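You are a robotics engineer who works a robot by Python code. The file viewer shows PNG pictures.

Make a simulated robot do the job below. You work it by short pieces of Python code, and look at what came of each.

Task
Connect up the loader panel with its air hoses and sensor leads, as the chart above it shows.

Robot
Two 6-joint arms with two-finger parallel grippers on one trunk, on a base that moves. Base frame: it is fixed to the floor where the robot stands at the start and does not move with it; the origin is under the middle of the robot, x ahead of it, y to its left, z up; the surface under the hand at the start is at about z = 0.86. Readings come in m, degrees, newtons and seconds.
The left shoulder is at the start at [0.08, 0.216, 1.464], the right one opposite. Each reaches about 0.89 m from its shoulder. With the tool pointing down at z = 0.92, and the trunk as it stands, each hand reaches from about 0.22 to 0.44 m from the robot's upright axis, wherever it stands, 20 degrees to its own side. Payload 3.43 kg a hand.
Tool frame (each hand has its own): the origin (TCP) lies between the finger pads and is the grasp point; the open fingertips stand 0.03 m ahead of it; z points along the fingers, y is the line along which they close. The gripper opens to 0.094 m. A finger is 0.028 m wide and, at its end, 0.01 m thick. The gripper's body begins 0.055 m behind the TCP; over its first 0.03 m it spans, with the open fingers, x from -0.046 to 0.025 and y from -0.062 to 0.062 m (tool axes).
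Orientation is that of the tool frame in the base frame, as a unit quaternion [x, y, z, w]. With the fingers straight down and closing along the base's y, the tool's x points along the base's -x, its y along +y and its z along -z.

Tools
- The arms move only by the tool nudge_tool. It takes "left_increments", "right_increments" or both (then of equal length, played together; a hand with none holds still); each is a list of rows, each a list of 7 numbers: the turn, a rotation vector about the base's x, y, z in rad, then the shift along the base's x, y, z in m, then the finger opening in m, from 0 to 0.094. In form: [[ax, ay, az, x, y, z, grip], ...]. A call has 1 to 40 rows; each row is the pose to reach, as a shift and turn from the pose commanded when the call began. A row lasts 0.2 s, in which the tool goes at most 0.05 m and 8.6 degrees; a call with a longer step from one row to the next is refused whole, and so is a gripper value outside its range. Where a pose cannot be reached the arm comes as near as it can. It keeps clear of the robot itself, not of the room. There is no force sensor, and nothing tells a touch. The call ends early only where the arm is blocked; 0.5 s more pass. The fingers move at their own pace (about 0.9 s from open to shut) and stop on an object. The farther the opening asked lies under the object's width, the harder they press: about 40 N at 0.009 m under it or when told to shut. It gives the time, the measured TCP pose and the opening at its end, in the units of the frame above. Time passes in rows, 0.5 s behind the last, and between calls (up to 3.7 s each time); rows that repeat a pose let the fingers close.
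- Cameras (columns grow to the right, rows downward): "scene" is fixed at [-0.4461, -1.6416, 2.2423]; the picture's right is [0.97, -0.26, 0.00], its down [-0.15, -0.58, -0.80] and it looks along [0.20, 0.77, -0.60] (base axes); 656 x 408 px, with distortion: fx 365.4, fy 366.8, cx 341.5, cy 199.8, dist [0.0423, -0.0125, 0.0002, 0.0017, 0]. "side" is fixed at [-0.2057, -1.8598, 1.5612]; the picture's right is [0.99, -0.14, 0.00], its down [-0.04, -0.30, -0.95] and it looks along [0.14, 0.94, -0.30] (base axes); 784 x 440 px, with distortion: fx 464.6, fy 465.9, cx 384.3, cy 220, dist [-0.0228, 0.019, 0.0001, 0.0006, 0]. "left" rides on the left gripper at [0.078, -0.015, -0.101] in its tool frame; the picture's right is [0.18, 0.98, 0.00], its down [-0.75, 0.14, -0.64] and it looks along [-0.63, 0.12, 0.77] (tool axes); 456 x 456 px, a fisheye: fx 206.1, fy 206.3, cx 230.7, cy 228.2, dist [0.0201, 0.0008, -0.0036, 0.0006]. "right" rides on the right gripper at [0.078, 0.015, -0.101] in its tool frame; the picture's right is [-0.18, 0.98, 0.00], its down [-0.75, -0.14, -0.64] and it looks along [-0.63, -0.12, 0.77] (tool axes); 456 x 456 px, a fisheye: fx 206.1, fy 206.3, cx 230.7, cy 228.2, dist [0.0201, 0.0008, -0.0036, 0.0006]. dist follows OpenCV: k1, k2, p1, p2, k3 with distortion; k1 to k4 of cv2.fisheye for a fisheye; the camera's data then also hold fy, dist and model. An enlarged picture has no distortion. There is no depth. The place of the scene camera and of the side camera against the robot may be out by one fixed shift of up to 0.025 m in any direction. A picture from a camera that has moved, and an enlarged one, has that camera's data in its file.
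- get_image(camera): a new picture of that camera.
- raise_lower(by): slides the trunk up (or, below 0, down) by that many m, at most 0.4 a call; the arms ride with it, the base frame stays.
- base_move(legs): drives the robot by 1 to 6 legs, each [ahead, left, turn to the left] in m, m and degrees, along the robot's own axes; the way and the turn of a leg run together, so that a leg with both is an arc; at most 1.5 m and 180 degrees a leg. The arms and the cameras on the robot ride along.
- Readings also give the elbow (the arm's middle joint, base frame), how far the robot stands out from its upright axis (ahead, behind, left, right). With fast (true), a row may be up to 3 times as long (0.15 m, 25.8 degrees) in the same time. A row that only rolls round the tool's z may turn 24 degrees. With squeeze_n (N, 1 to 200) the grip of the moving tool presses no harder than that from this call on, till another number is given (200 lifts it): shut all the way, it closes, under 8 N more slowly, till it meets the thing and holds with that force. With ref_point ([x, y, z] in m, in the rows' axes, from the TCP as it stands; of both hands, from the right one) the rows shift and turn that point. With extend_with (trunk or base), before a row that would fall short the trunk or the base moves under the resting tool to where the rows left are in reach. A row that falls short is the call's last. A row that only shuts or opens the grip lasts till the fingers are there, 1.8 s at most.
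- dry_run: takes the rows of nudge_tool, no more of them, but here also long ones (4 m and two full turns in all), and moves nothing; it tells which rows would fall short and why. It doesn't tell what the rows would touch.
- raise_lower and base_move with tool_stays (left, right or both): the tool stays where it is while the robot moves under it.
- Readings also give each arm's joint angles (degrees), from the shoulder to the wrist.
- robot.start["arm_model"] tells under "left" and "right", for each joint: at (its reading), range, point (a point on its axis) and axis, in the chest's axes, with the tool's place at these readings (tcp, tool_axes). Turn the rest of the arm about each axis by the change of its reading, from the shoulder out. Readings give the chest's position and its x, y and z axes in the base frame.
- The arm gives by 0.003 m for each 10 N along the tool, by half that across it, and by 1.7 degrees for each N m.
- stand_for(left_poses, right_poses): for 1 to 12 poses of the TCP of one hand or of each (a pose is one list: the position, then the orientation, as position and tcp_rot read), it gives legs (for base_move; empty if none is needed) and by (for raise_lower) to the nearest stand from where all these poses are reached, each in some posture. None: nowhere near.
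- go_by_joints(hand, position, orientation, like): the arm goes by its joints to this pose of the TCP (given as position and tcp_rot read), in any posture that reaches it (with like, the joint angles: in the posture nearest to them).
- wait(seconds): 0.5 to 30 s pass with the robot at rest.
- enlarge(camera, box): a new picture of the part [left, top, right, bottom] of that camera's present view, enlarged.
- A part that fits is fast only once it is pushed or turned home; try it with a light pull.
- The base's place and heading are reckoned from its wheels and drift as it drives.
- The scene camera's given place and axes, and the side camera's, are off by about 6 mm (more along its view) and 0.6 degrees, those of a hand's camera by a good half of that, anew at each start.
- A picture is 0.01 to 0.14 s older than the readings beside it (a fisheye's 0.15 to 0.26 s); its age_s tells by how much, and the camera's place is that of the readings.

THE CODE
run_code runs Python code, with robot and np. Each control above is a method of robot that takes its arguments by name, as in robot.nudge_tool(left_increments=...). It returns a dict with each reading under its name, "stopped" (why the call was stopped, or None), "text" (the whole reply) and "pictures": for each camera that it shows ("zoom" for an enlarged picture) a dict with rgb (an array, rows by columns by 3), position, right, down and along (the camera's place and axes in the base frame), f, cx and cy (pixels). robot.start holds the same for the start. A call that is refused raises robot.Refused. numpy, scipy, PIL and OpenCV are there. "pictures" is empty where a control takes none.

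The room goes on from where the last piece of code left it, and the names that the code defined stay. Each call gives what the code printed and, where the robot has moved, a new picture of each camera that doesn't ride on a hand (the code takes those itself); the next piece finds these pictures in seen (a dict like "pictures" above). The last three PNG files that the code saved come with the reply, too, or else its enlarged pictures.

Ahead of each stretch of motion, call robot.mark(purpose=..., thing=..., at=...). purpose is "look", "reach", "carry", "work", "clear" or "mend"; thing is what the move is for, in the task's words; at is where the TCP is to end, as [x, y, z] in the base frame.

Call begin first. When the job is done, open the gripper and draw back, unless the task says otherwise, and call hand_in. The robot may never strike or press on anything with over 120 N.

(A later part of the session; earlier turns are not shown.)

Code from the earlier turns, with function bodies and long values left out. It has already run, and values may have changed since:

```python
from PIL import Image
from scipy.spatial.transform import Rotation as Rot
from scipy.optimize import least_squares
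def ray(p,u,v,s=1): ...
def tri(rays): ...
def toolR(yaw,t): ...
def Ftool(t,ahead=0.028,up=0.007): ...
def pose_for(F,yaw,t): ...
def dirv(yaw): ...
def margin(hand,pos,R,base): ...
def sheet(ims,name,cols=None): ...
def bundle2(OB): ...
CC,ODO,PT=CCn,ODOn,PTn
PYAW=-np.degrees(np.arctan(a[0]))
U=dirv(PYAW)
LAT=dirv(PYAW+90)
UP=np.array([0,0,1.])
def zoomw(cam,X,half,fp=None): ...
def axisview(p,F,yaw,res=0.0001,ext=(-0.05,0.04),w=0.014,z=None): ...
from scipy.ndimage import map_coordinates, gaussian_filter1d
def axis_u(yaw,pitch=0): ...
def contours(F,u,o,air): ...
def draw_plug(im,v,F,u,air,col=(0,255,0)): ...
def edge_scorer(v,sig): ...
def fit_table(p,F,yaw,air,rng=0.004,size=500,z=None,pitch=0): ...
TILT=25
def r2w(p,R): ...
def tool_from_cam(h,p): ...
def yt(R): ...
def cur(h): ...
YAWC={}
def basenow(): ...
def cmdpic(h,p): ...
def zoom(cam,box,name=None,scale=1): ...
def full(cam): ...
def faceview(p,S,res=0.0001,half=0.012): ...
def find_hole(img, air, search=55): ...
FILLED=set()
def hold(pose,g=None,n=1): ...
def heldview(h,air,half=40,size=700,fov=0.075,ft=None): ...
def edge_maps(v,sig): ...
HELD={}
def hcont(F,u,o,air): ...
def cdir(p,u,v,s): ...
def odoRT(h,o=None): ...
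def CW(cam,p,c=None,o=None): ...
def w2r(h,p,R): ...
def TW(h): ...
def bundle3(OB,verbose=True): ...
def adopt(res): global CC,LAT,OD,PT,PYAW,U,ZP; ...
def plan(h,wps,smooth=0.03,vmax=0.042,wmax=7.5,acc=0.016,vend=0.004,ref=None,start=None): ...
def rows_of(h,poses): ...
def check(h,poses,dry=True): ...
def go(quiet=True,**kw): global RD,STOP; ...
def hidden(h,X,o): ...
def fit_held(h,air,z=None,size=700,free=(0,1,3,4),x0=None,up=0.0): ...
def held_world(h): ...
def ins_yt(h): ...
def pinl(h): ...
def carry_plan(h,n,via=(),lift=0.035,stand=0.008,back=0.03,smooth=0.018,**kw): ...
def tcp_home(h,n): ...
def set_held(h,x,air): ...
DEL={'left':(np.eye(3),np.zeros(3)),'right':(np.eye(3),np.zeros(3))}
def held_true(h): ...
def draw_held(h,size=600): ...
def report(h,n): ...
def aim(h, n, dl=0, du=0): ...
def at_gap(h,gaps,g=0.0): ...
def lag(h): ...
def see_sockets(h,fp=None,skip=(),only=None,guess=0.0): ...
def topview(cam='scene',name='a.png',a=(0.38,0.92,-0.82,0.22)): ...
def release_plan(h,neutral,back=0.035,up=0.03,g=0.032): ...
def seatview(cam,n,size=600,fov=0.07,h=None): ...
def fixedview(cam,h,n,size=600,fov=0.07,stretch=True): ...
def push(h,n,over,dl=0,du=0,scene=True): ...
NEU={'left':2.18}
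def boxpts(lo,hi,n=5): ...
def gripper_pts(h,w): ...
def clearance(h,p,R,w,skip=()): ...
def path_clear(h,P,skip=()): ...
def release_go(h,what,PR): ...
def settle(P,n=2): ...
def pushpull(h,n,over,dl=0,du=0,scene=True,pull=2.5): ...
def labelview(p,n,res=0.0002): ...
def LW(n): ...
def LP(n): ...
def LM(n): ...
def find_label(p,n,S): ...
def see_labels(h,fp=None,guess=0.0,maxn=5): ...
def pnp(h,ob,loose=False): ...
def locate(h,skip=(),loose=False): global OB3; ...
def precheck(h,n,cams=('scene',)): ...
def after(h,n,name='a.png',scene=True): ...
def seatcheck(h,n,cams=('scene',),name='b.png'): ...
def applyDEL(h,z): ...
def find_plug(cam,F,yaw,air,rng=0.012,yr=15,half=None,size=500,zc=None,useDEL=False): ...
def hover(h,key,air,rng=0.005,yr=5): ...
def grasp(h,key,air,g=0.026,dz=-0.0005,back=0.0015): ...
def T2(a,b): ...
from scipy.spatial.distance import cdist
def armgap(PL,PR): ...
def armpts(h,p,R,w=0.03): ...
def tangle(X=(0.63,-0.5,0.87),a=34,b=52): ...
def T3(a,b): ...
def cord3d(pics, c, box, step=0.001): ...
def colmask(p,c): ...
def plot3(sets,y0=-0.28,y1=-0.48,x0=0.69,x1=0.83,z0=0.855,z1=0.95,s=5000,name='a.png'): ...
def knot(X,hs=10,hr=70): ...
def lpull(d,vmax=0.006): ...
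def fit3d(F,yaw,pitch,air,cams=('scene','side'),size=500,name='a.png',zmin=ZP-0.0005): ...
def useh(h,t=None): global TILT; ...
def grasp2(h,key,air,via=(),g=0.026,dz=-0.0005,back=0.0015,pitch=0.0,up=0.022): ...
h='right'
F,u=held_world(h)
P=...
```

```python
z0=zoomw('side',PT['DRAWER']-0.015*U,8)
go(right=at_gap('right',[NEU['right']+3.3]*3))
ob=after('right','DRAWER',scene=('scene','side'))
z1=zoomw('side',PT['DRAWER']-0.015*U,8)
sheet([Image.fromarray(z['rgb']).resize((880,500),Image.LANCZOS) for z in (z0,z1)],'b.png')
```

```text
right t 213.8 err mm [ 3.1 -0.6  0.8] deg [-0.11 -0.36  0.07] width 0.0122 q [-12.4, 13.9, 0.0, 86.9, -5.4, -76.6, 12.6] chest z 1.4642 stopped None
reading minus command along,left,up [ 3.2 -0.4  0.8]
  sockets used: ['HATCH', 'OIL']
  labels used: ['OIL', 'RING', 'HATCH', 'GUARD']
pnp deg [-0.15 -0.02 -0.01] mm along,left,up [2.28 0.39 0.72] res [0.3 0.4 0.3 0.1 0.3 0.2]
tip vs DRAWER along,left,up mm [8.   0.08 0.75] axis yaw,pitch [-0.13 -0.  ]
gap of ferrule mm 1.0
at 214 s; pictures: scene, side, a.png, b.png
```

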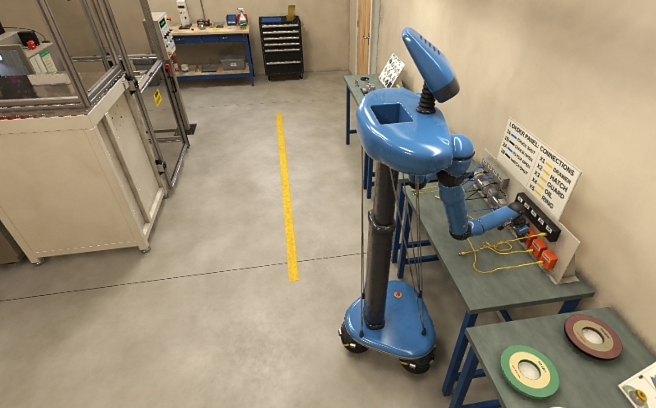

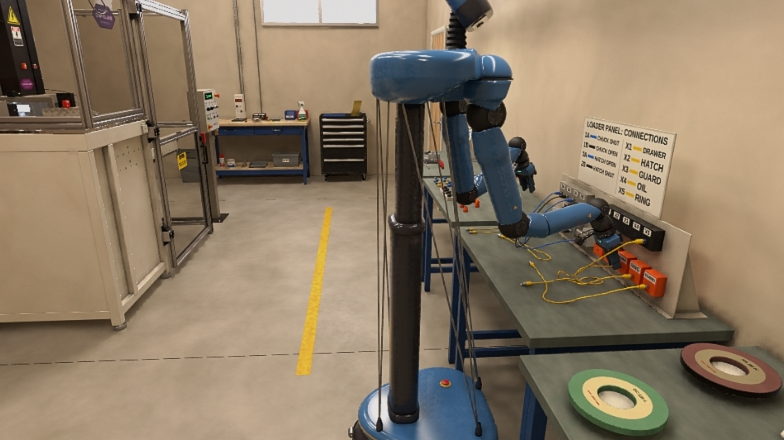

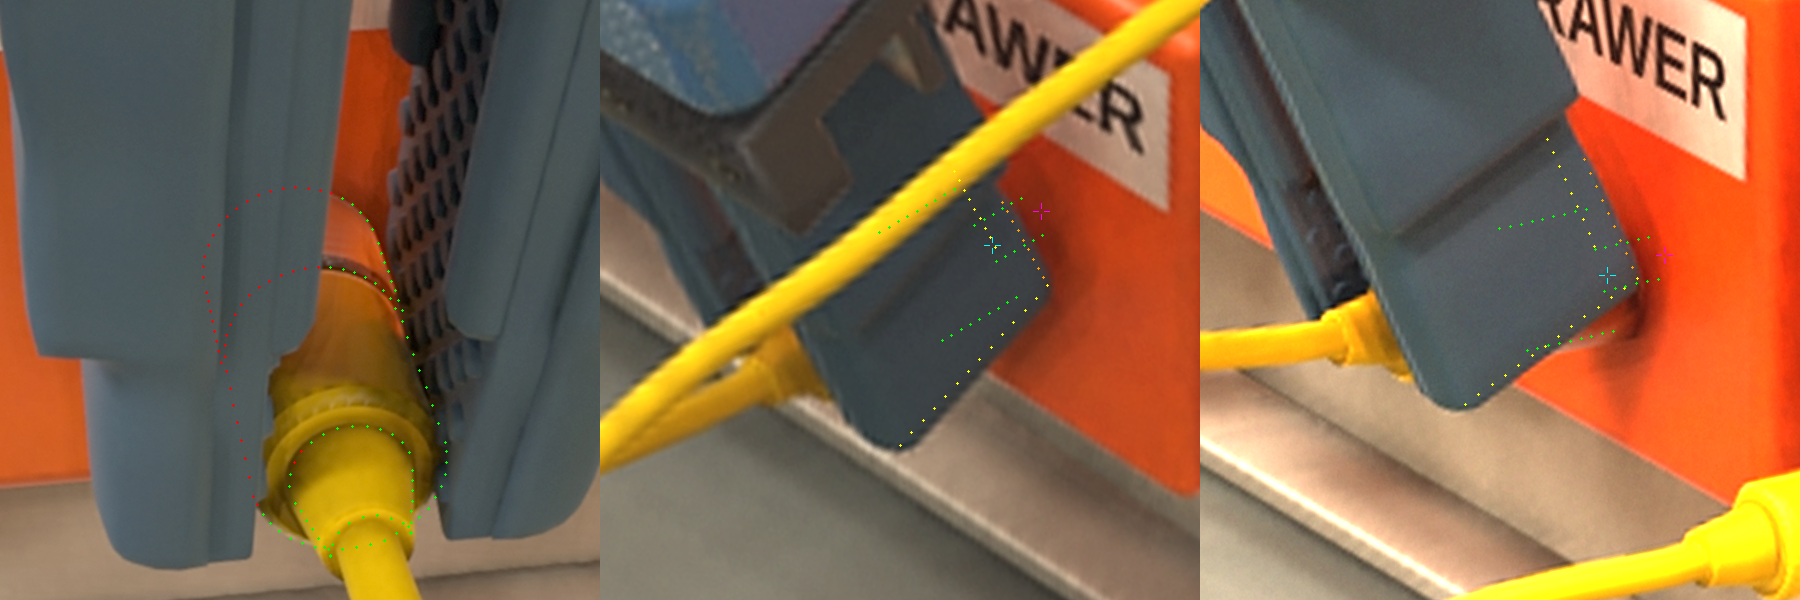

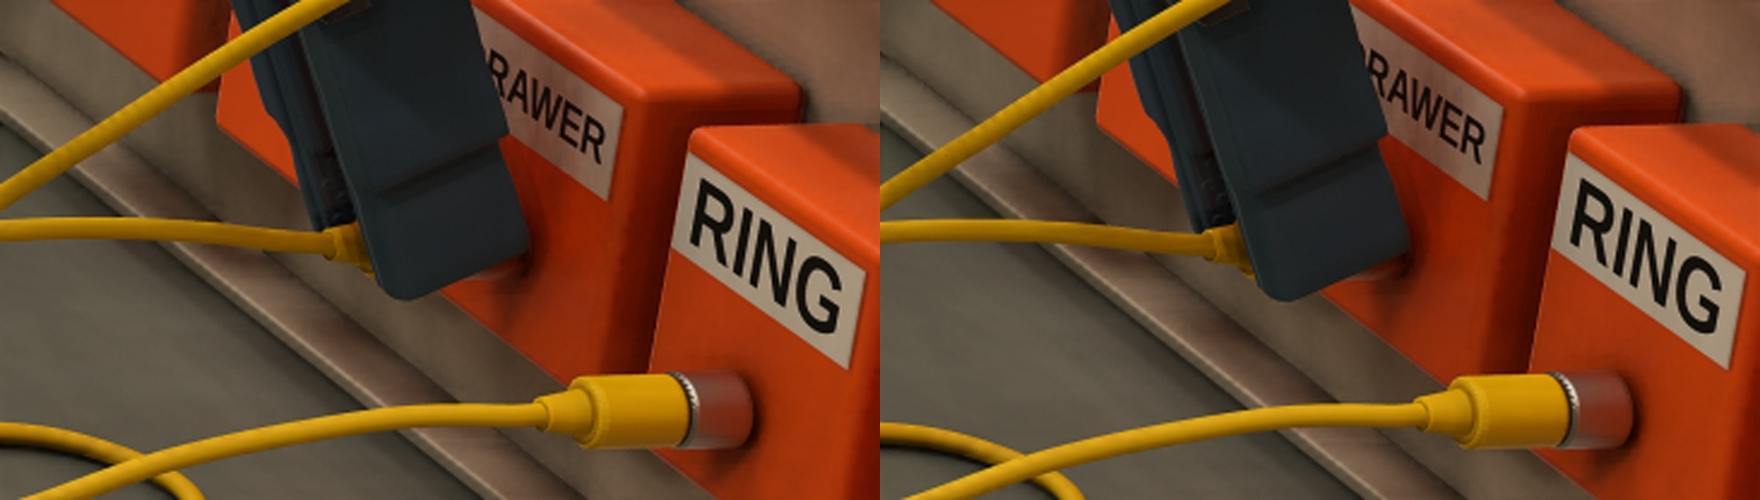

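```python
FILLED.add('DRAWER')
def toolR3(y,t,r): return Rot.from_rotvec(dirv(y)*np.radians(r)).as_matrix()@toolR(y,t)
def ytr(R,y0):
    # yaw, tilt, roll of a tool orientation, for a known plug heading y0
    f=lambda x:Rot.from_matrix(toolR3(*x).T@R).as_rotvec(); return least_squares(f,[y0,25,0]).x if False else None
def plan3(h,wps,start,smooth=0.012,vmax=0.042,wmax=7.5,acc=0.012,vend=0.003):
    # wps and start: (F,yaw,tilt,roll,grip)
    ft=Ftool(TILT); K=np.array([np.r_[w[0],w[1:]] for w in [start]+list(wps)]); c=vmax/wmax; sc=np.array([1,1,1,c,c,c,0])
    d=np.r_[0,np.cumsum(np.maximum(np.linalg.norm(np.diff(K,axis=0)*sc,axis=1),1e-5))]; n=max(40,int(d[-1]/0.001)); s=np.linspace(0,d[-1],n); Q=np.array([np.interp(s,d,K[:,i]) for i in range(7)]).T
    if smooth and len(K)>2:
        m=min(n-1,int(3*smooth/(d[-1]/n))); E=np.vstack([2*Q[0]-Q[m:0:-1],Q,2*Q[-1]-Q[-2:-m-2:-1]]); Q=gaussian_filter1d(E,min(m/3,smooth/(d[-1]/n)),axis=0,truncate=3)[m:m+n]; Q[0]=K[0]; Q[-1]=K[-1]
    T=np.array([q[:3]-toolR3(*q[3:6])@ft for q in Q]); ds=np.maximum(np.linalg.norm(np.diff(T,axis=0),axis=1),np.linalg.norm(np.diff(Q[:,3:6],axis=0),axis=1)*c)+1e-9; S=np.r_[0,np.cumsum(ds)]
    Sm=(S[1:]+S[:-1])/2; vel=np.minimum(vmax,np.minimum(np.sqrt(vend**2+2*acc*Sm),np.sqrt(vend**2+2*acc*0.6*(S[-1]-Sm)))); tt=np.r_[0,np.cumsum(ds/vel)]; N=max(1,int(np.ceil(tt[-1]))); out=[]
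    for k in range(1,N+1):
        q=np.array([np.interp(tt[-1]*k/N,tt,Q[:,i]) for i in range(7)]); R=toolR3(*q[3:6]); out.append((q[:3]-R@ft,R,float(q[6]),q[3]))
    return out
print(toolR3(PYAW,25,-45)[:,2])
# X5 strand in 3D
ps=zoomw('scene',np.array([0.74,-0.56,0.97]),20); pd=zoomw('side',np.array([0.74,-0.56,0.97]),26)
a=Image.fromarray(ps['rgb']).resize((1312,824),Image.LANCZOS); b=Image.fromarray(pd['rgb']).resize((1568,886),Image.LANCZOS); a.save('a.png'); b.save('b.png')
useh('right',25)
for r in (-30,-40,-45,-55):
    for t in (25,30):
        R=toolR3(PYAW,t,r); p=PT['RING']+0.003*U-R@Ftool(t); m=margin('right',*w2r('right',p,R),basenow()); print(r,t,{k:round(v*1000,1) for k,v in clearance('right',p,R,0.03,skip=('RING',)).items() if v<0.03},round(m[0],1),np.round(m[1]))
```

```text
[ 0.3751 -0.6698 -0.6409]
-30 25 {'low': np.float64(0.0), 'up': np.float64(9.0), 'DRAWER': np.float64(30.0)} 37.9 [-15.  15.   0.  79.  34. -77. -11.]
-30 30 {'low': np.float64(0.8), 'up': np.float64(16.4), 'DRAWER': np.float64(29.9)} 42.8 [-15.  12.   0.  82.  35. -72. -12.]
-40 25 {'low': np.float64(0.0), 'up': np.float64(10.9), 'DRAWER': np.float64(20.2)} 37.1 [-19.  17.   0.  73.  45. -78. -15.]
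-40 30 {'low': np.float64(0.8), 'up': np.float64(18.0), 'DRAWER': np.float64(21.2)} 41.7 [-19.  14.   0.  76.  46. -73. -15.]
-45 25 {'low': np.float64(0.0), 'up': np.float64(12.7), 'DRAWER': np.float64(14.2)} 36.6 [-21.  18.   0.  69.  50. -78. -17.]
-45 30 {'low': np.float64(0.8), 'up': np.float64(19.8), 'DRAWER': np.float64(15.9)} 41.0 [-21.  15.   0.  73.  51. -74. -17.]
-55 25 {'low': np.float64(0.0), 'up': np.float64(18.6), 'DRAWER': np.float64(6.6)} 35.3 [-23.  21.   0.  59.  60. -80. -21.]
-55 30 {'low': np.float64(0.8), 'up': np.float64(25.7), 'DRAWER': np.float64(6.7)} 39.4 [-23.  18.   0.  64.  61. -76. -21.]
at 214 s; pictures: a.png, b.png
```

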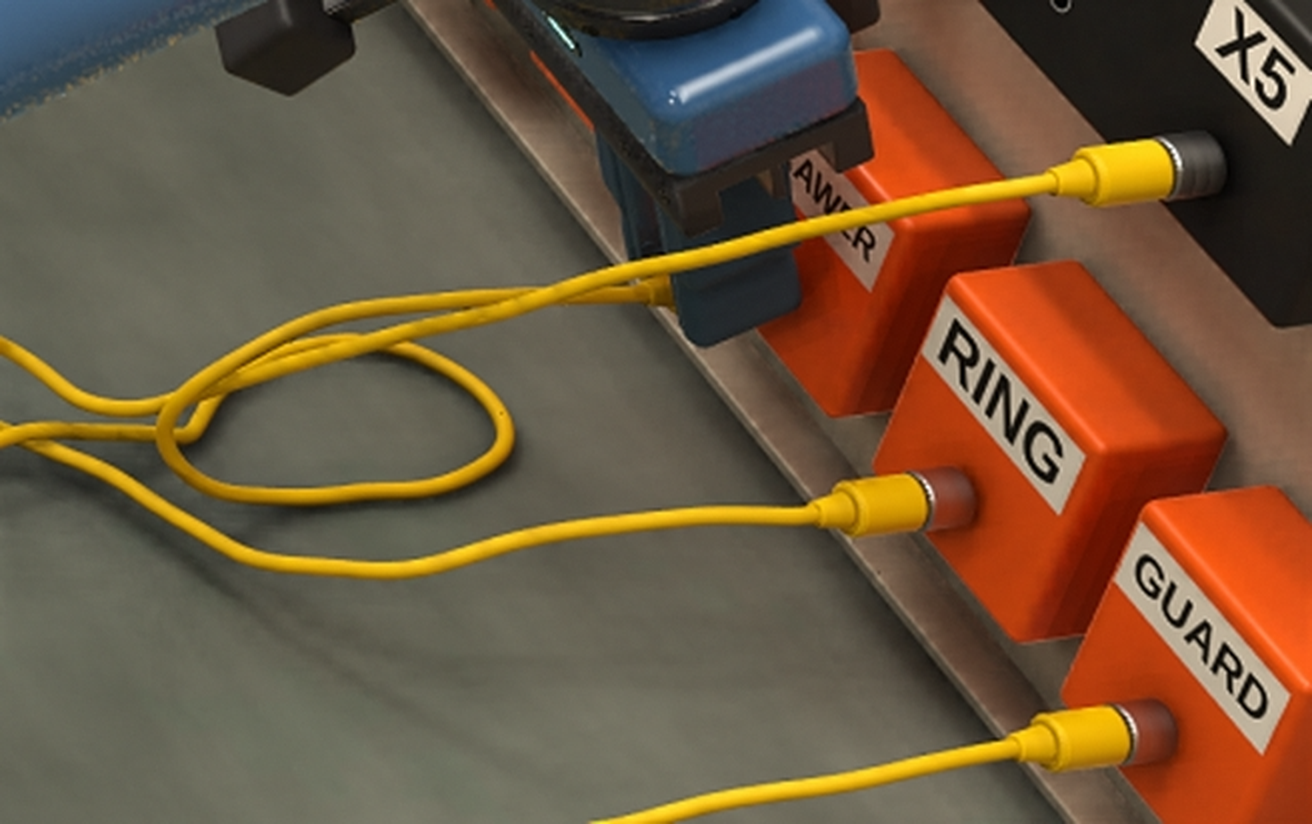

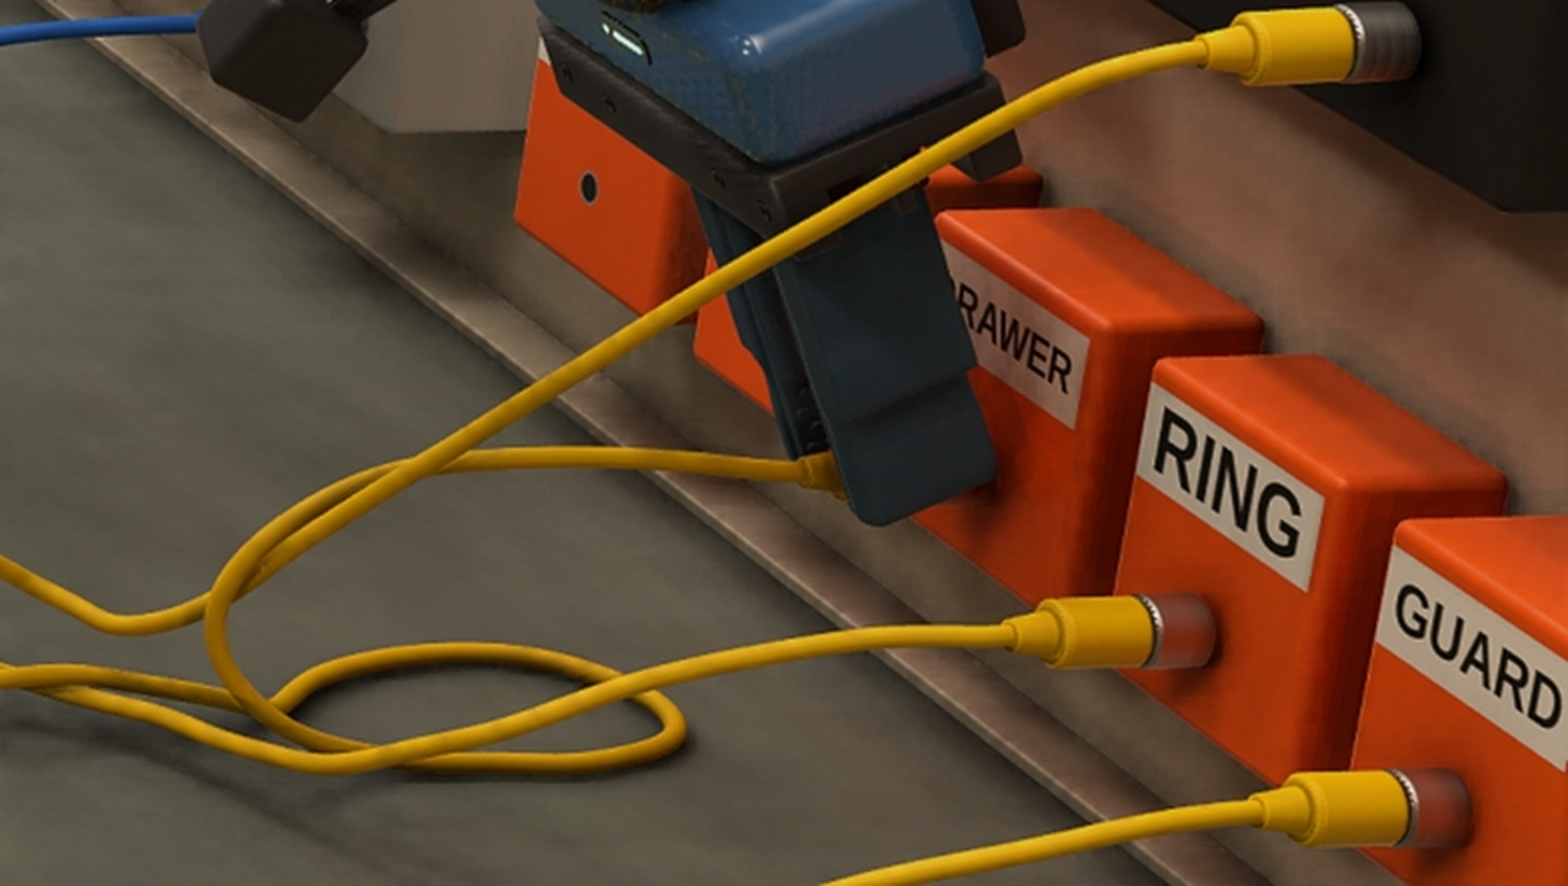

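```python
def curve3(pa,A,pb,B,sa=2,sb=2):
    B=np.array(B,float); t=np.r_[0,np.cumsum(np.linalg.norm(np.diff(B,axis=0),axis=1))]; tt=np.linspace(0,t[-1],300); Bd=np.c_[np.interp(tt,t,B[:,0]),np.interp(tt,t,B[:,1])]; RB=[ray(pb,u,v,sb) for u,v in Bd]; out=[]
    for u,v in A:
        ra=ray(pa,u,v,sa); res=[tri([ra,rb]) for rb in RB]; k=int(np.argmin([r[1][0] for r in res])); out.append(res[k][0])
    return np.array(out)
SX5=curve3(pd,[(1200,55),(1100,72),(1000,120),(900,178),(750,265),(600,358),(450,450),(300,540)],ps,[(1055,183),(900,207),(750,243),(600,278),(500,310),(380,338),(230,380),(150,405)])
print(SX5)
SX5d=np.vstack([np.linspace(a,b,10) for a,b in zip(SX5[:-1],SX5[1:])])
def strandgap(h,P,S):
    d=[cdist(x[0]+gripper_pts(h,max(x[2],0.014))@x[1].T,S).min() for x in P]; print('strand gap mm',np.round(np.array(d)*1000))
h='right'; useh(h,25)
a=at_gap(h,[NEU[h]+0.5]); PR=a+hold(a[0],0.03); y0,t0=yt(a[0][1]); Fh=a[0][0]+a[0][1]@Ftool(TILT)
ROLL=-42; Rg=toolR3(PYAW,25,ROLL); FG=PT['RING']-0.003*U
PR1=plan3(h,[(Fh-U*0.02+UP*0.025,y0,t0,0,0.03)],(Fh,y0,t0,0,0.03))
P2=settle(plan3(h,[(Fh-U*0.025+UP*0.035-LAT*0.03,PYAW,25,ROLL*0.6,0.03),(FG-0.028*Rg[:,2],PYAW,25,ROLL,0.03)],(Fh-U*0.02+UP*0.025,y0,t0,0,0.03)),2)
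P3=plan3(h,[(FG,PYAW,25,ROLL,0.03)],(FG-0.028*Rg[:,2],PYAW,25,ROLL,0.03))
check(h,PR+PR1+P2+P3); path_clear(h,PR1[1:]+P2+P3,skip=('RING',)); strandgap(h,PR+PR1+P2+P3,SX5d); armgap([TW('left')],P2+P3)
```

```text
[[ 0.7912 -0.5905  1.0611]
 [ 0.7746 -0.5859  1.0568]
 [ 0.7651 -0.573   1.0426]
 [ 0.7557 -0.5599  1.0261]
 [ 0.7414 -0.5394  1.0005]
 [ 0.726  -0.5198  0.9734]
 [ 0.7113 -0.4971  0.9445]
 [ 0.6943 -0.4768  0.9166]]
right 21 rows; least joint margin 28.7 at row 10 [-21.  13.   0.  91.  30. -86. -12.]
every row is in reach
clear mm: {'low': (np.float64(5.6), 17), 'up': (np.float64(16.7), 16), 'DRAWER': (np.float64(9.5), 0)}
strand gap mm [11. 11. 10. 10. 15. 19. 20. 24. 26. 25. 22. 20. 19. 19. 19. 19. 19. 19. 12.  1.  1.]
least gap between arms mm 303 at row 9
at 214 s; pictures: scene, side
```

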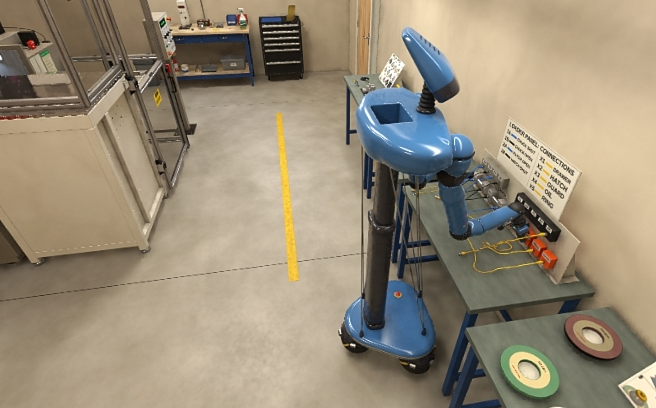

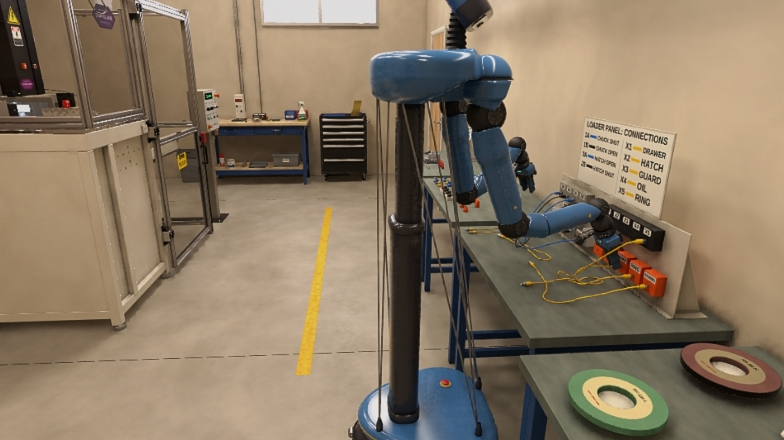

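```python
ROLL=-47; Rg=toolR3(PYAW,25,ROLL)
S1=(Fh-U*0.018+UP*0.028,y0,t0,0,0.03); SPRE=(FG-0.028*Rg[:,2],PYAW,25,ROLL,0.03)
PR1=plan3(h,[S1],(Fh,y0,t0,0,0.03))
P2=settle(plan3(h,[(Fh-U*0.022+UP*0.036-LAT*0.03,PYAW,25,ROLL*0.55,0.03),SPRE],S1),2)
P3=plan3(h,[(FG,PYAW,25,ROLL,0.03)],SPRE)
assert check(h,PR+PR1+P2+P3); path_clear(h,P2+P3,skip=('RING',)); strandgap(h,PR+PR1+P2+P3,SX5d)
release_go(h,'sensor lead plug in DRAWER',PR+PR1)
robot.mark(purpose='mend',thing='RING plug, drawn out 2 mm by the snag: press it home again',at=P3[-1][0].tolist())
go(right=P2)
lag(h); locate(h,skip=('RING',))
G,y,pt=fit3d(PT['RING']-0.002*U,PYAW,0,False,('scene','side','right'))
print('RING plug vs socket along,left,up',np.round(np.array([U,LAT,UP])@(G-PT['RING'])*1000,2))
sheet([seatview('side','DRAWER',500),seatview('scene','DRAWER',500),Image.fromarray(np.rot90(full(h)['rgb'],2)).resize((500,500),Image.LANCZOS)],'b.png')
```

```text
right 22 rows; least joint margin 28.7 at row 10 [-20.  13.   0.  90.  29. -86. -12.]
every row is in reach
clear mm: {'low': (np.float64(5.6), 15), 'up': (np.float64(18.6), 14), 'DRAWER': (np.float64(14.9), 3)}
strand gap mm [11. 11. 11. 11. 17. 20. 22. 25. 29. 27. 25. 24. 22. 22. 23. 24. 24. 24. 24. 16.  5.  5.]
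right t 215.9 err mm [-1.2  1.8  1.1] deg [-0.07  0.11 -0.04] width 0.0296 q [-13.0, 12.1, 0.0, 94.5, -5.4, -82.9, 12.6] chest z 1.4632 stopped None
right t 218.6 err mm [0.3 0.5 0.9] deg [ 0.1  -0.07  0.02] width 0.0296 q [-24.2, 16.9, 0.0, 73.4, -51.5, -83.6, 16.1] chest z 1.4632 stopped None
reading minus command along,left,up [0.3 0.5 0.9]
  sockets used: []
  labels used: []
no landmarks seen
plug [ 0.8287 -0.5688  0.9295] yaw -4.9 pitch -0.0 tail z 0.9295
RING plug vs socket along,left,up [-1.91 -0.19 -0.31]
at 219 s; pictures: scene, side, a.png, b.png
```

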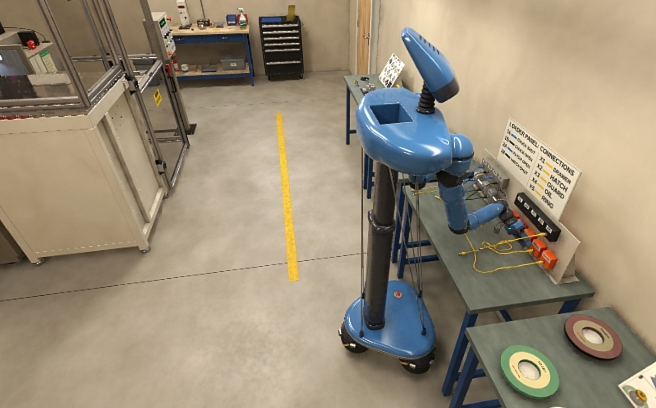

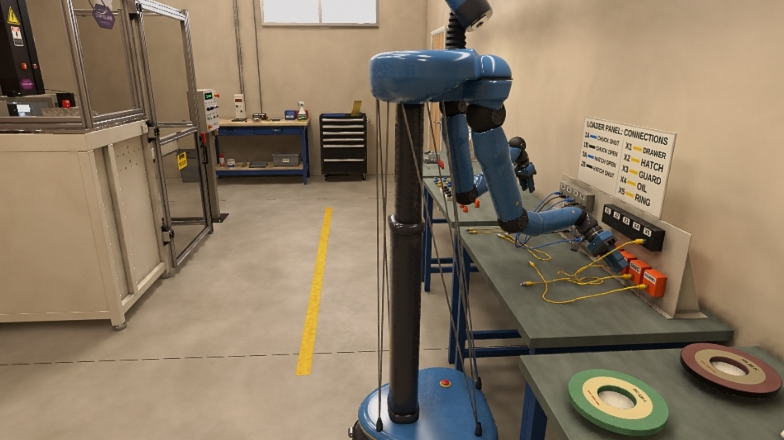

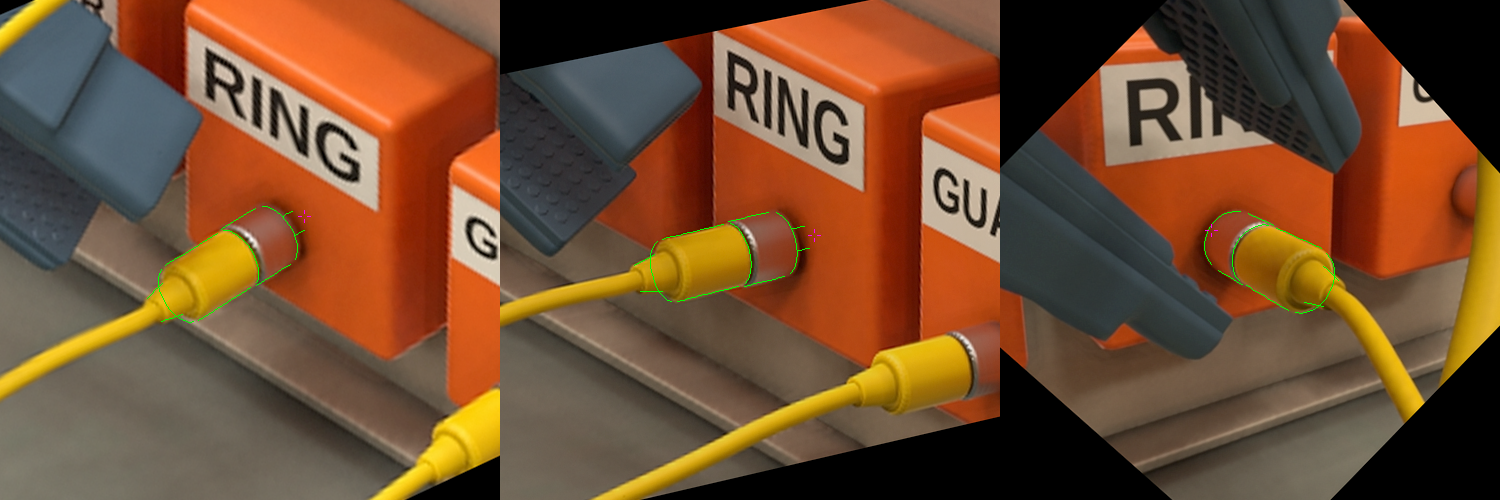

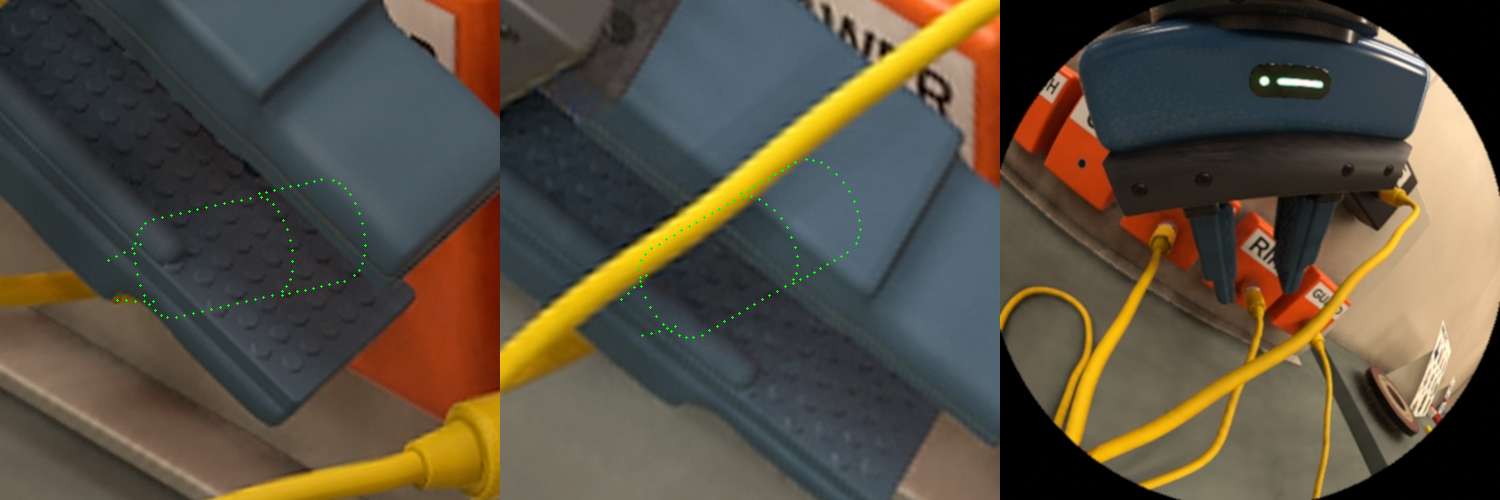

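```python
def slide(x,gaps,n,g=0.0):
    F=x[0]+x[1]@Ftool(TILT); g0=(PT[n]-F)@U*1000; return [(x[0]+U*(g0-a)*1e-3,x[1],g,x[3]) for a in gaps]
P3=plan3(h,[(FG-0.0003*UP,PYAW,25,ROLL,0.03)],SPRE,acc=0.009); x=P3[-1]
P=P3+hold(x)+hold(x,0.0,2)+slide(x,[0.5,-2.5,-5.4,-5.4,-5.4,-2,1.1,3.9,3.9],'RING')
go(right=P); lag(h)
z=[zoomw(c,PT['RING']-0.015*U,8) for c in ('side','scene')]
sheet([Image.fromarray(q['rgb']).resize((880,500),Image.LANCZOS) for q in z],'b.png')
ob=locate(h,skip=('RING',),loose=True)
Image.fromarray(np.rot90(zoomw(h,PT['RING']-0.01*U,45)['rgb'],2)).resize((700,700),Image.LANCZOS).save('a.png')
```

```text
right t 222.4 err mm [ 2.6 -1.3  0.9] deg [ 0.1  -0.07  0.02] width 0.0131 q [-21.5, 18.3, 0.0, 68.3, -51.8, -79.1, 17.5] chest z 1.4633 stopped None
reading minus command along,left,up [ 2.7 -1.1  0.9]
  sockets used: ['OIL']
  labels used: []
pnp deg [ 0.01 -0.   -0.  ] mm along,left,up [2.55 0.03 0.76] res [0.]
at 222 s; pictures: scene, side, b.png, a.png
```

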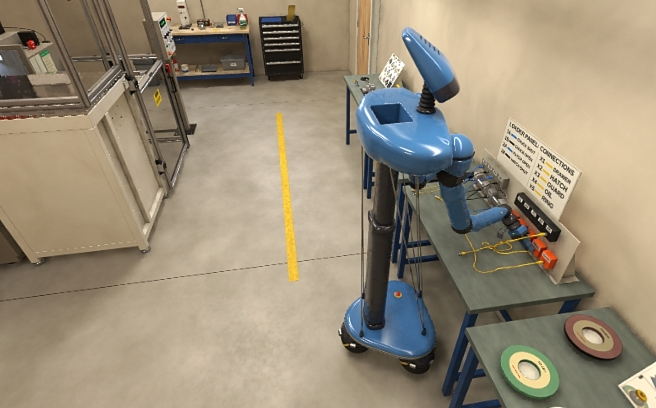

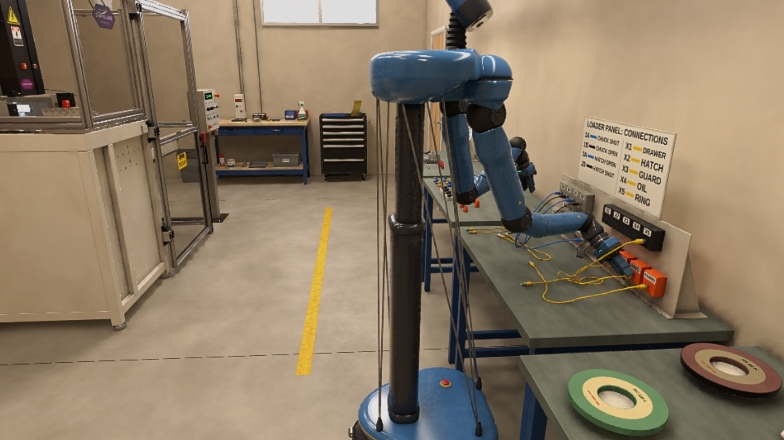

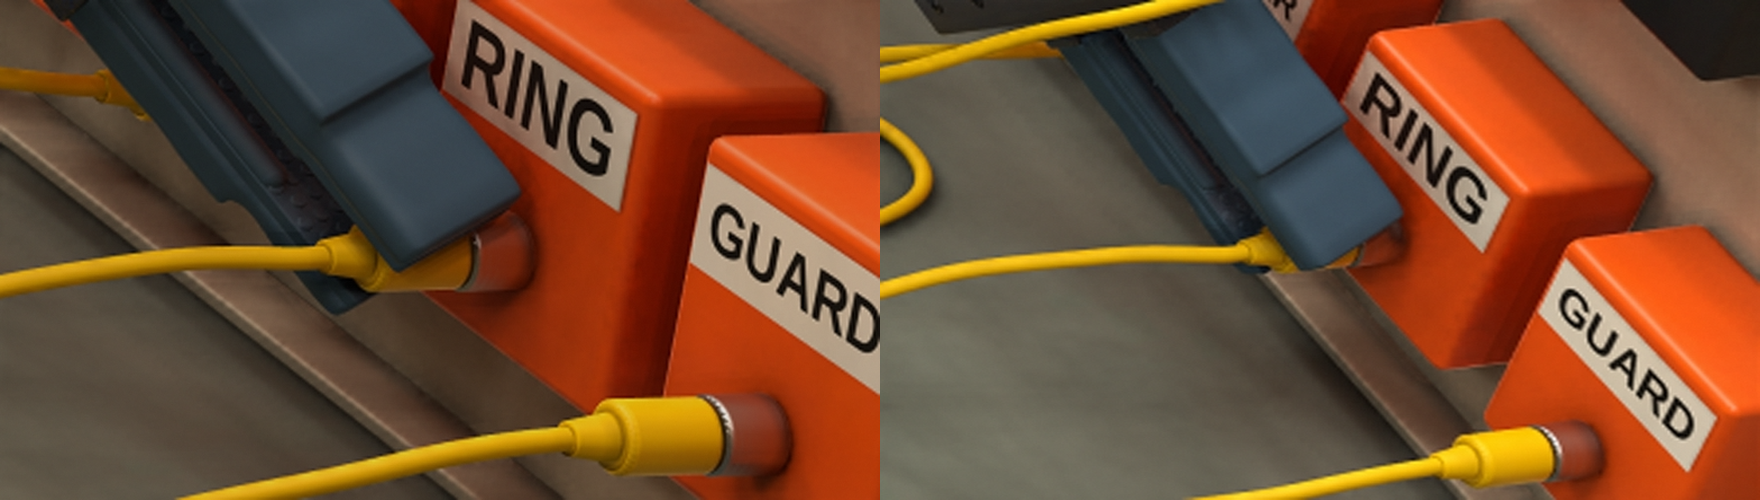

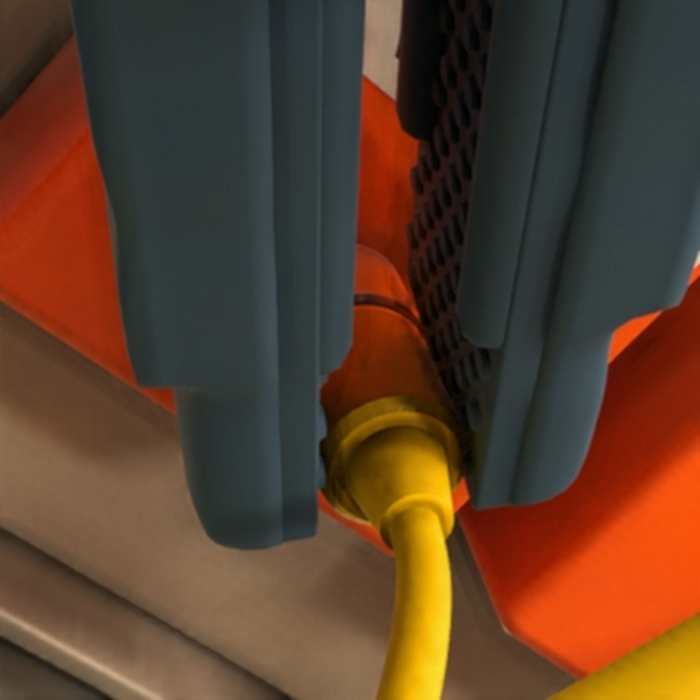

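```python
a=slide(x,[1.1],'RING'); PRel=a+hold(a[0],0.03); Fr=a[0][0]+a[0][1]@Ftool(TILT)
SB=(Fr-0.028*Rg[:,2],PYAW,25,ROLL,0.03)
PRel+=plan3(h,[SB],(Fr,PYAW,25,ROLL,0.03),vend=0.006)
FX=PT['X5']-0.0035*U; Rx=toolR(PYAW,27); SX=(FX-0.028*Rx[:,2],PYAW,27,0,0.03)
P2=settle(plan3(h,[((0.81,-0.515,0.985),PYAW,25,-25,0.03),((0.805,-0.515,1.08),PYAW,26,0,0.03),((0.805,-0.57,1.105),PYAW,27,0,0.03),SX],SB,smooth=0.015),2)
assert check(h,PRel+P2); path_clear(h,P2,skip=()); strandgap(h,PRel+P2,SX5d)
release_go(h,'sensor lead plug in RING',PRel)
robot.mark(purpose='mend',thing='X5 plug, drawn out 2 mm by the snag: press it home again',at=pose_for(FX,PYAW,27)[0].tolist())
go(right=P2)
lag(h); locate(h,skip=('X5',))
G,y,pt=fit3d(PT['X5']-0.002*U,PYAW,2,False,('scene','side','right'))
print('X5 plug vs socket along,left,up',np.round(np.array([U,LAT,UP])@(G-PT['X5'])*1000,2))
sheet([seatview(c,n,440) for n in ('DRAWER','RING') for c in ('side','scene')],'b.png')
```

```text
right 20 rows; least joint margin 10.6 at row 14 [  -3.   16.    0.  115.    1. -104.   -2.]
every row is in reach
clear mm: {'low': (np.float64(16.3), 0), 'up': (np.float64(19.0), 12), 'RING': (np.float64(18.7), 0), 'X5': (np.float64(15.7), 11), 'DRAWER': (np.float64(16.3), 0)}
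strand gap mm [ 7.  7.  7. 17. 24. 25. 23. 24. 24. 25. 27. 33. 42. 36. 33. 31. 28. 24. 24. 24.]
right t 224.3 err mm [-0.4  1.7  0.6] deg [ 0.1  -0.07  0.02] width 0.0302 q [-24.1, 17.2, 0.0, 72.9, -51.5, -83.4, 16.2] chest z 1.4634 stopped None
right t 227.4 err mm [ 0.1 -0.  -0.2] deg [-0.01  0.04 -0.04] width 0.0302 q [1.9, 16.8, 0.0, 112.1, 0.9, -102.0, -1.6] chest z 1.4634 stopped None
reading minus command along,left,up [ 0.1 -0.  -0.2]
  sockets used: ['X1', 'X2', 'X3', 'X4', 'HATCH', 'OIL']
  labels used: ['X4', 'X3']
pnp deg [0.01 0.24 0.12] mm along,left,up [-0.45 -0.16  0.58] res [0.8 0.7 0.5 0.1 0.6 0.4 1.8 1.1]
plug [ 0.8276 -0.5961  1.0641] yaw -7.4 pitch 3.0 tail z 1.0626
X5 plug vs socket along,left,up [-1.05  0.25 -0.59]
at 227 s; pictures: scene, side, a.png, b.png
```

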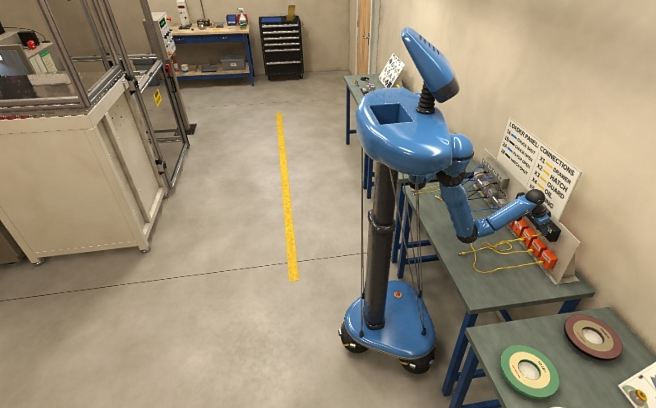

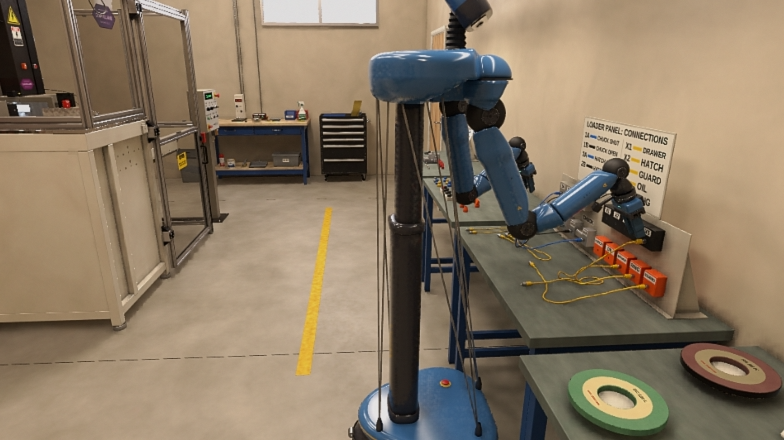

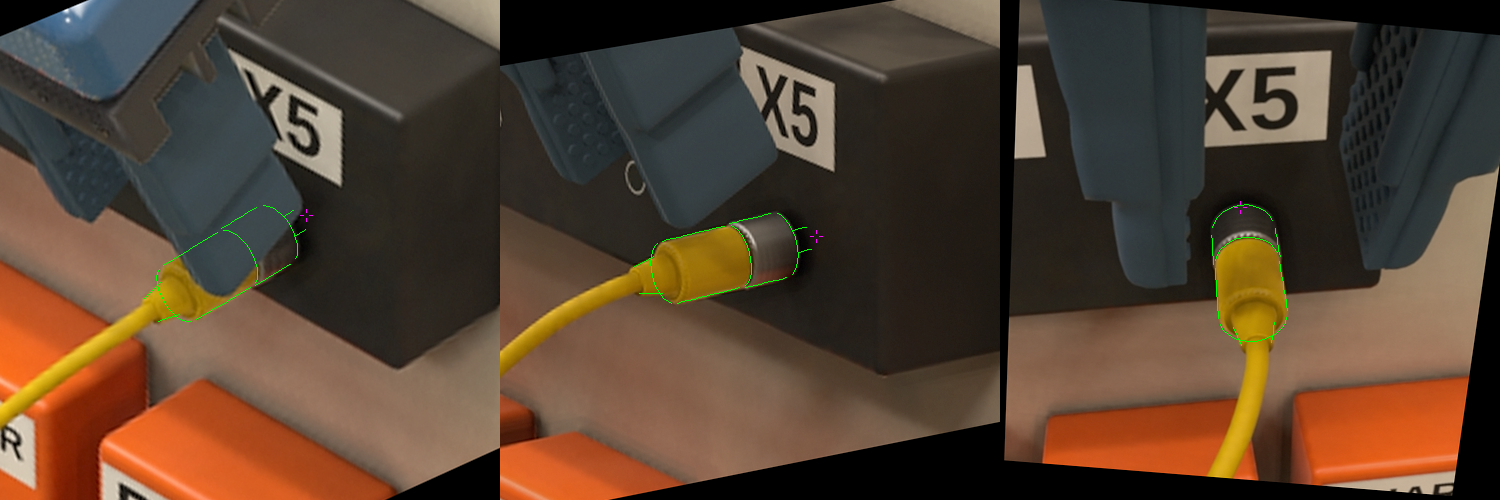

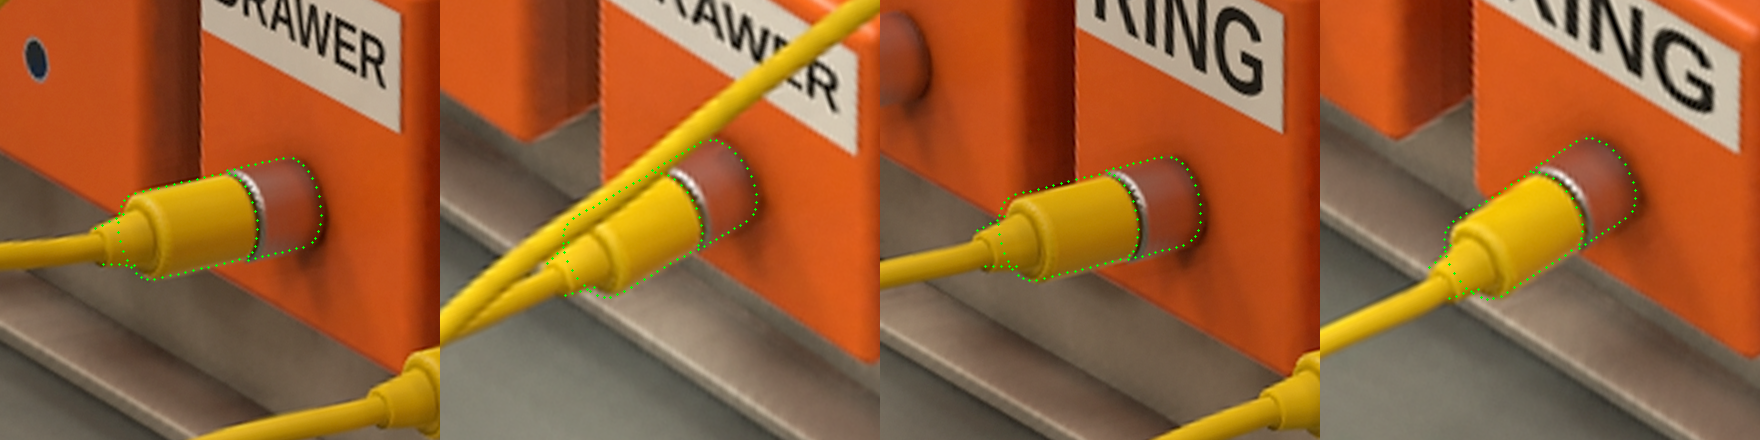

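```python
off=-DEL[h][1]-(DEL[h][0]@PT['X5']-PT['X5']); print(off*1000)
def px(gap,t,dz,g): p,R=pose_for(PT['X5']-gap*1e-3*U+dz*1e-3*UP+off,PYAW,t); R_=R; p=(PT['X5']-gap*1e-3*U+dz*1e-3*UP+off)-R@Ftool(25); return (p,R,g,YAWC[h])
xg=px(2.9,28,-0.6,0.03)
P3=plan3(h,[(xg[0]+xg[1]@Ftool(25),PYAW,28,0,0.03)],SX,acc=0.009)
P=P3+hold(P3[-1])+hold(P3[-1],0.0,2)+[px(2.4,26.5,-0.3,0),px(0.5,25,0,0)]+[px(g_,25,0,0) for g_ in (-2.5,-5.2,-5.2,-5.2,-2,1.3,4.1,4.1)]
go(right=P); lag(h)
z=[zoomw(c,PT['X5']-0.015*U,8) for c in ('side','scene')]
sheet([Image.fromarray(q['rgb']).resize((880,500),Image.LANCZOS) for q in z],'b.png')
ob=locate(h,skip=('X5',),loose=True)
fit_held(h,False,x0=[1.3,-0.15,0,0,0.3],free=(0,1),size=600).save('a.png'); report(h,'X5')
```

```text
[ 0.6676  0.0328 -0.3941]
right t 231.5 err mm [ 1.9  0.5 -0. ] deg [-0.34 -0.42  0.02] width 0.0123 q [1.6, 17.9, 0.0, 106.0, 0.5, -98.5, -1.6] chest z 1.463 stopped None
reading minus command along,left,up [ 1.8  0.7 -0. ]
  sockets used: ['X2', 'X3', 'X4', 'HATCH', 'OIL']
  labels used: ['X4', 'X3']
pnp deg [-0.29  0.12  0.09] mm along,left,up [2.13 0.15 0.63] res [0.6 0.3 0.5 0.4 0.3 0.4 0.4]
held right along,left,up mm, yaw,pitch deg [ 0.51 -0.12  0.    0.    0.3 ] score 2.015
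tip vs X5 along,left,up mm [8.16 0.03 0.33] axis yaw,pitch [0.09 0.2 ]
at 232 s; pictures: scene, side, b.png, a.png
```

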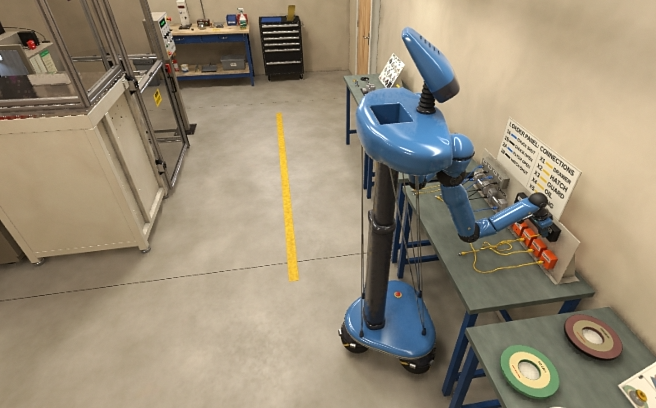

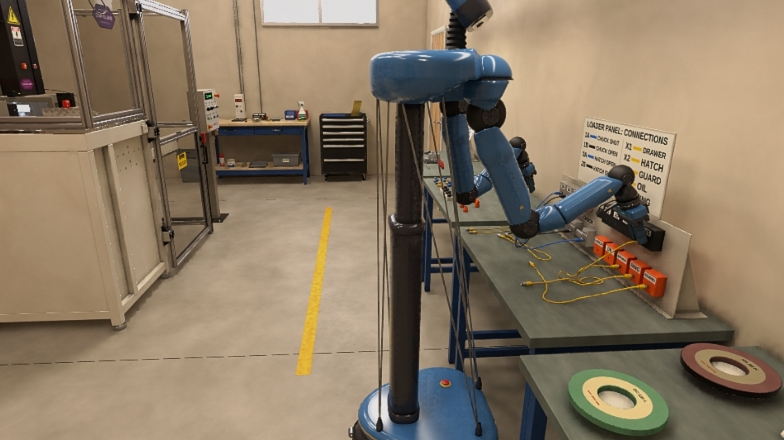

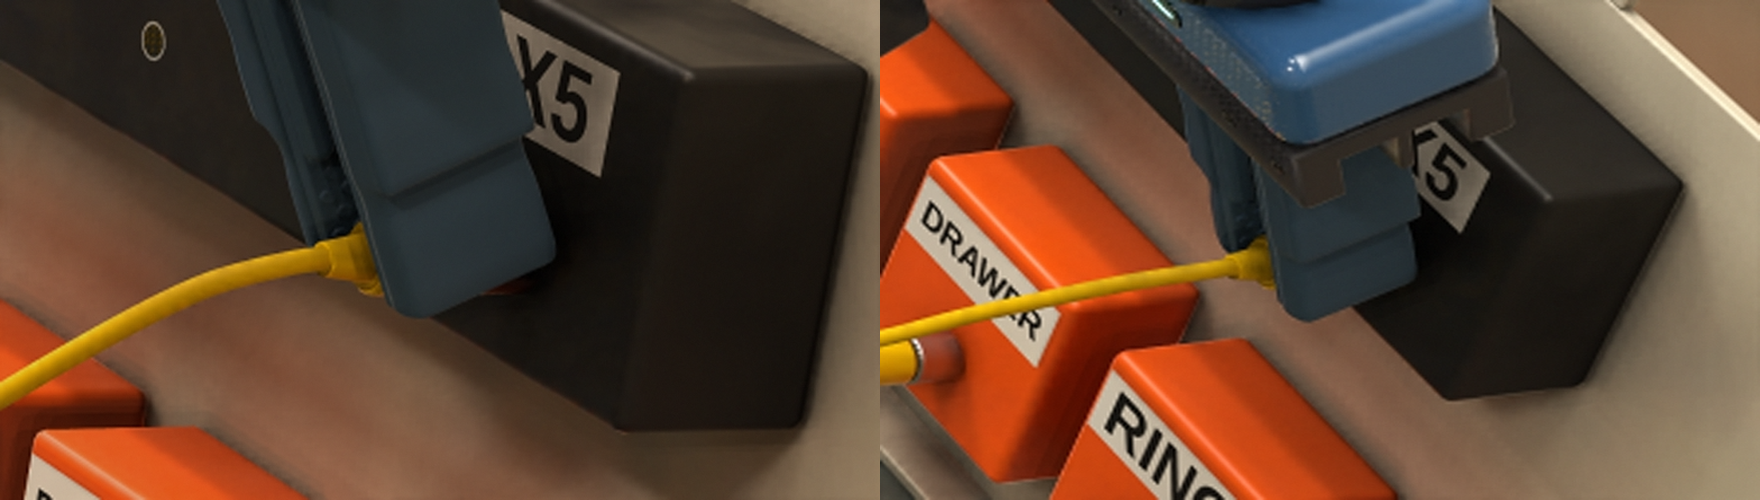

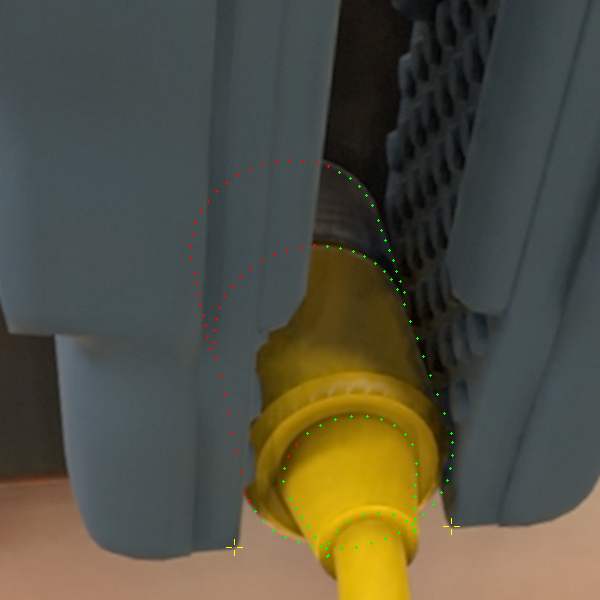

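```python
RESEAT=[]
topview('scene','a.png')
Image.fromarray(zoomw('side',np.array((0.64,-0.22,0.89)),50)['rgb']).resize((1568,886),Image.LANCZOS).save('b.png')
Image.fromarray(zoomw('scene',np.array((0.64,-0.50,0.89)),24)['rgb']).resize((1312,824),Image.LANCZOS).save('c.png')
```

```text
at 232 s; pictures: a.png, b.png, c.png
```

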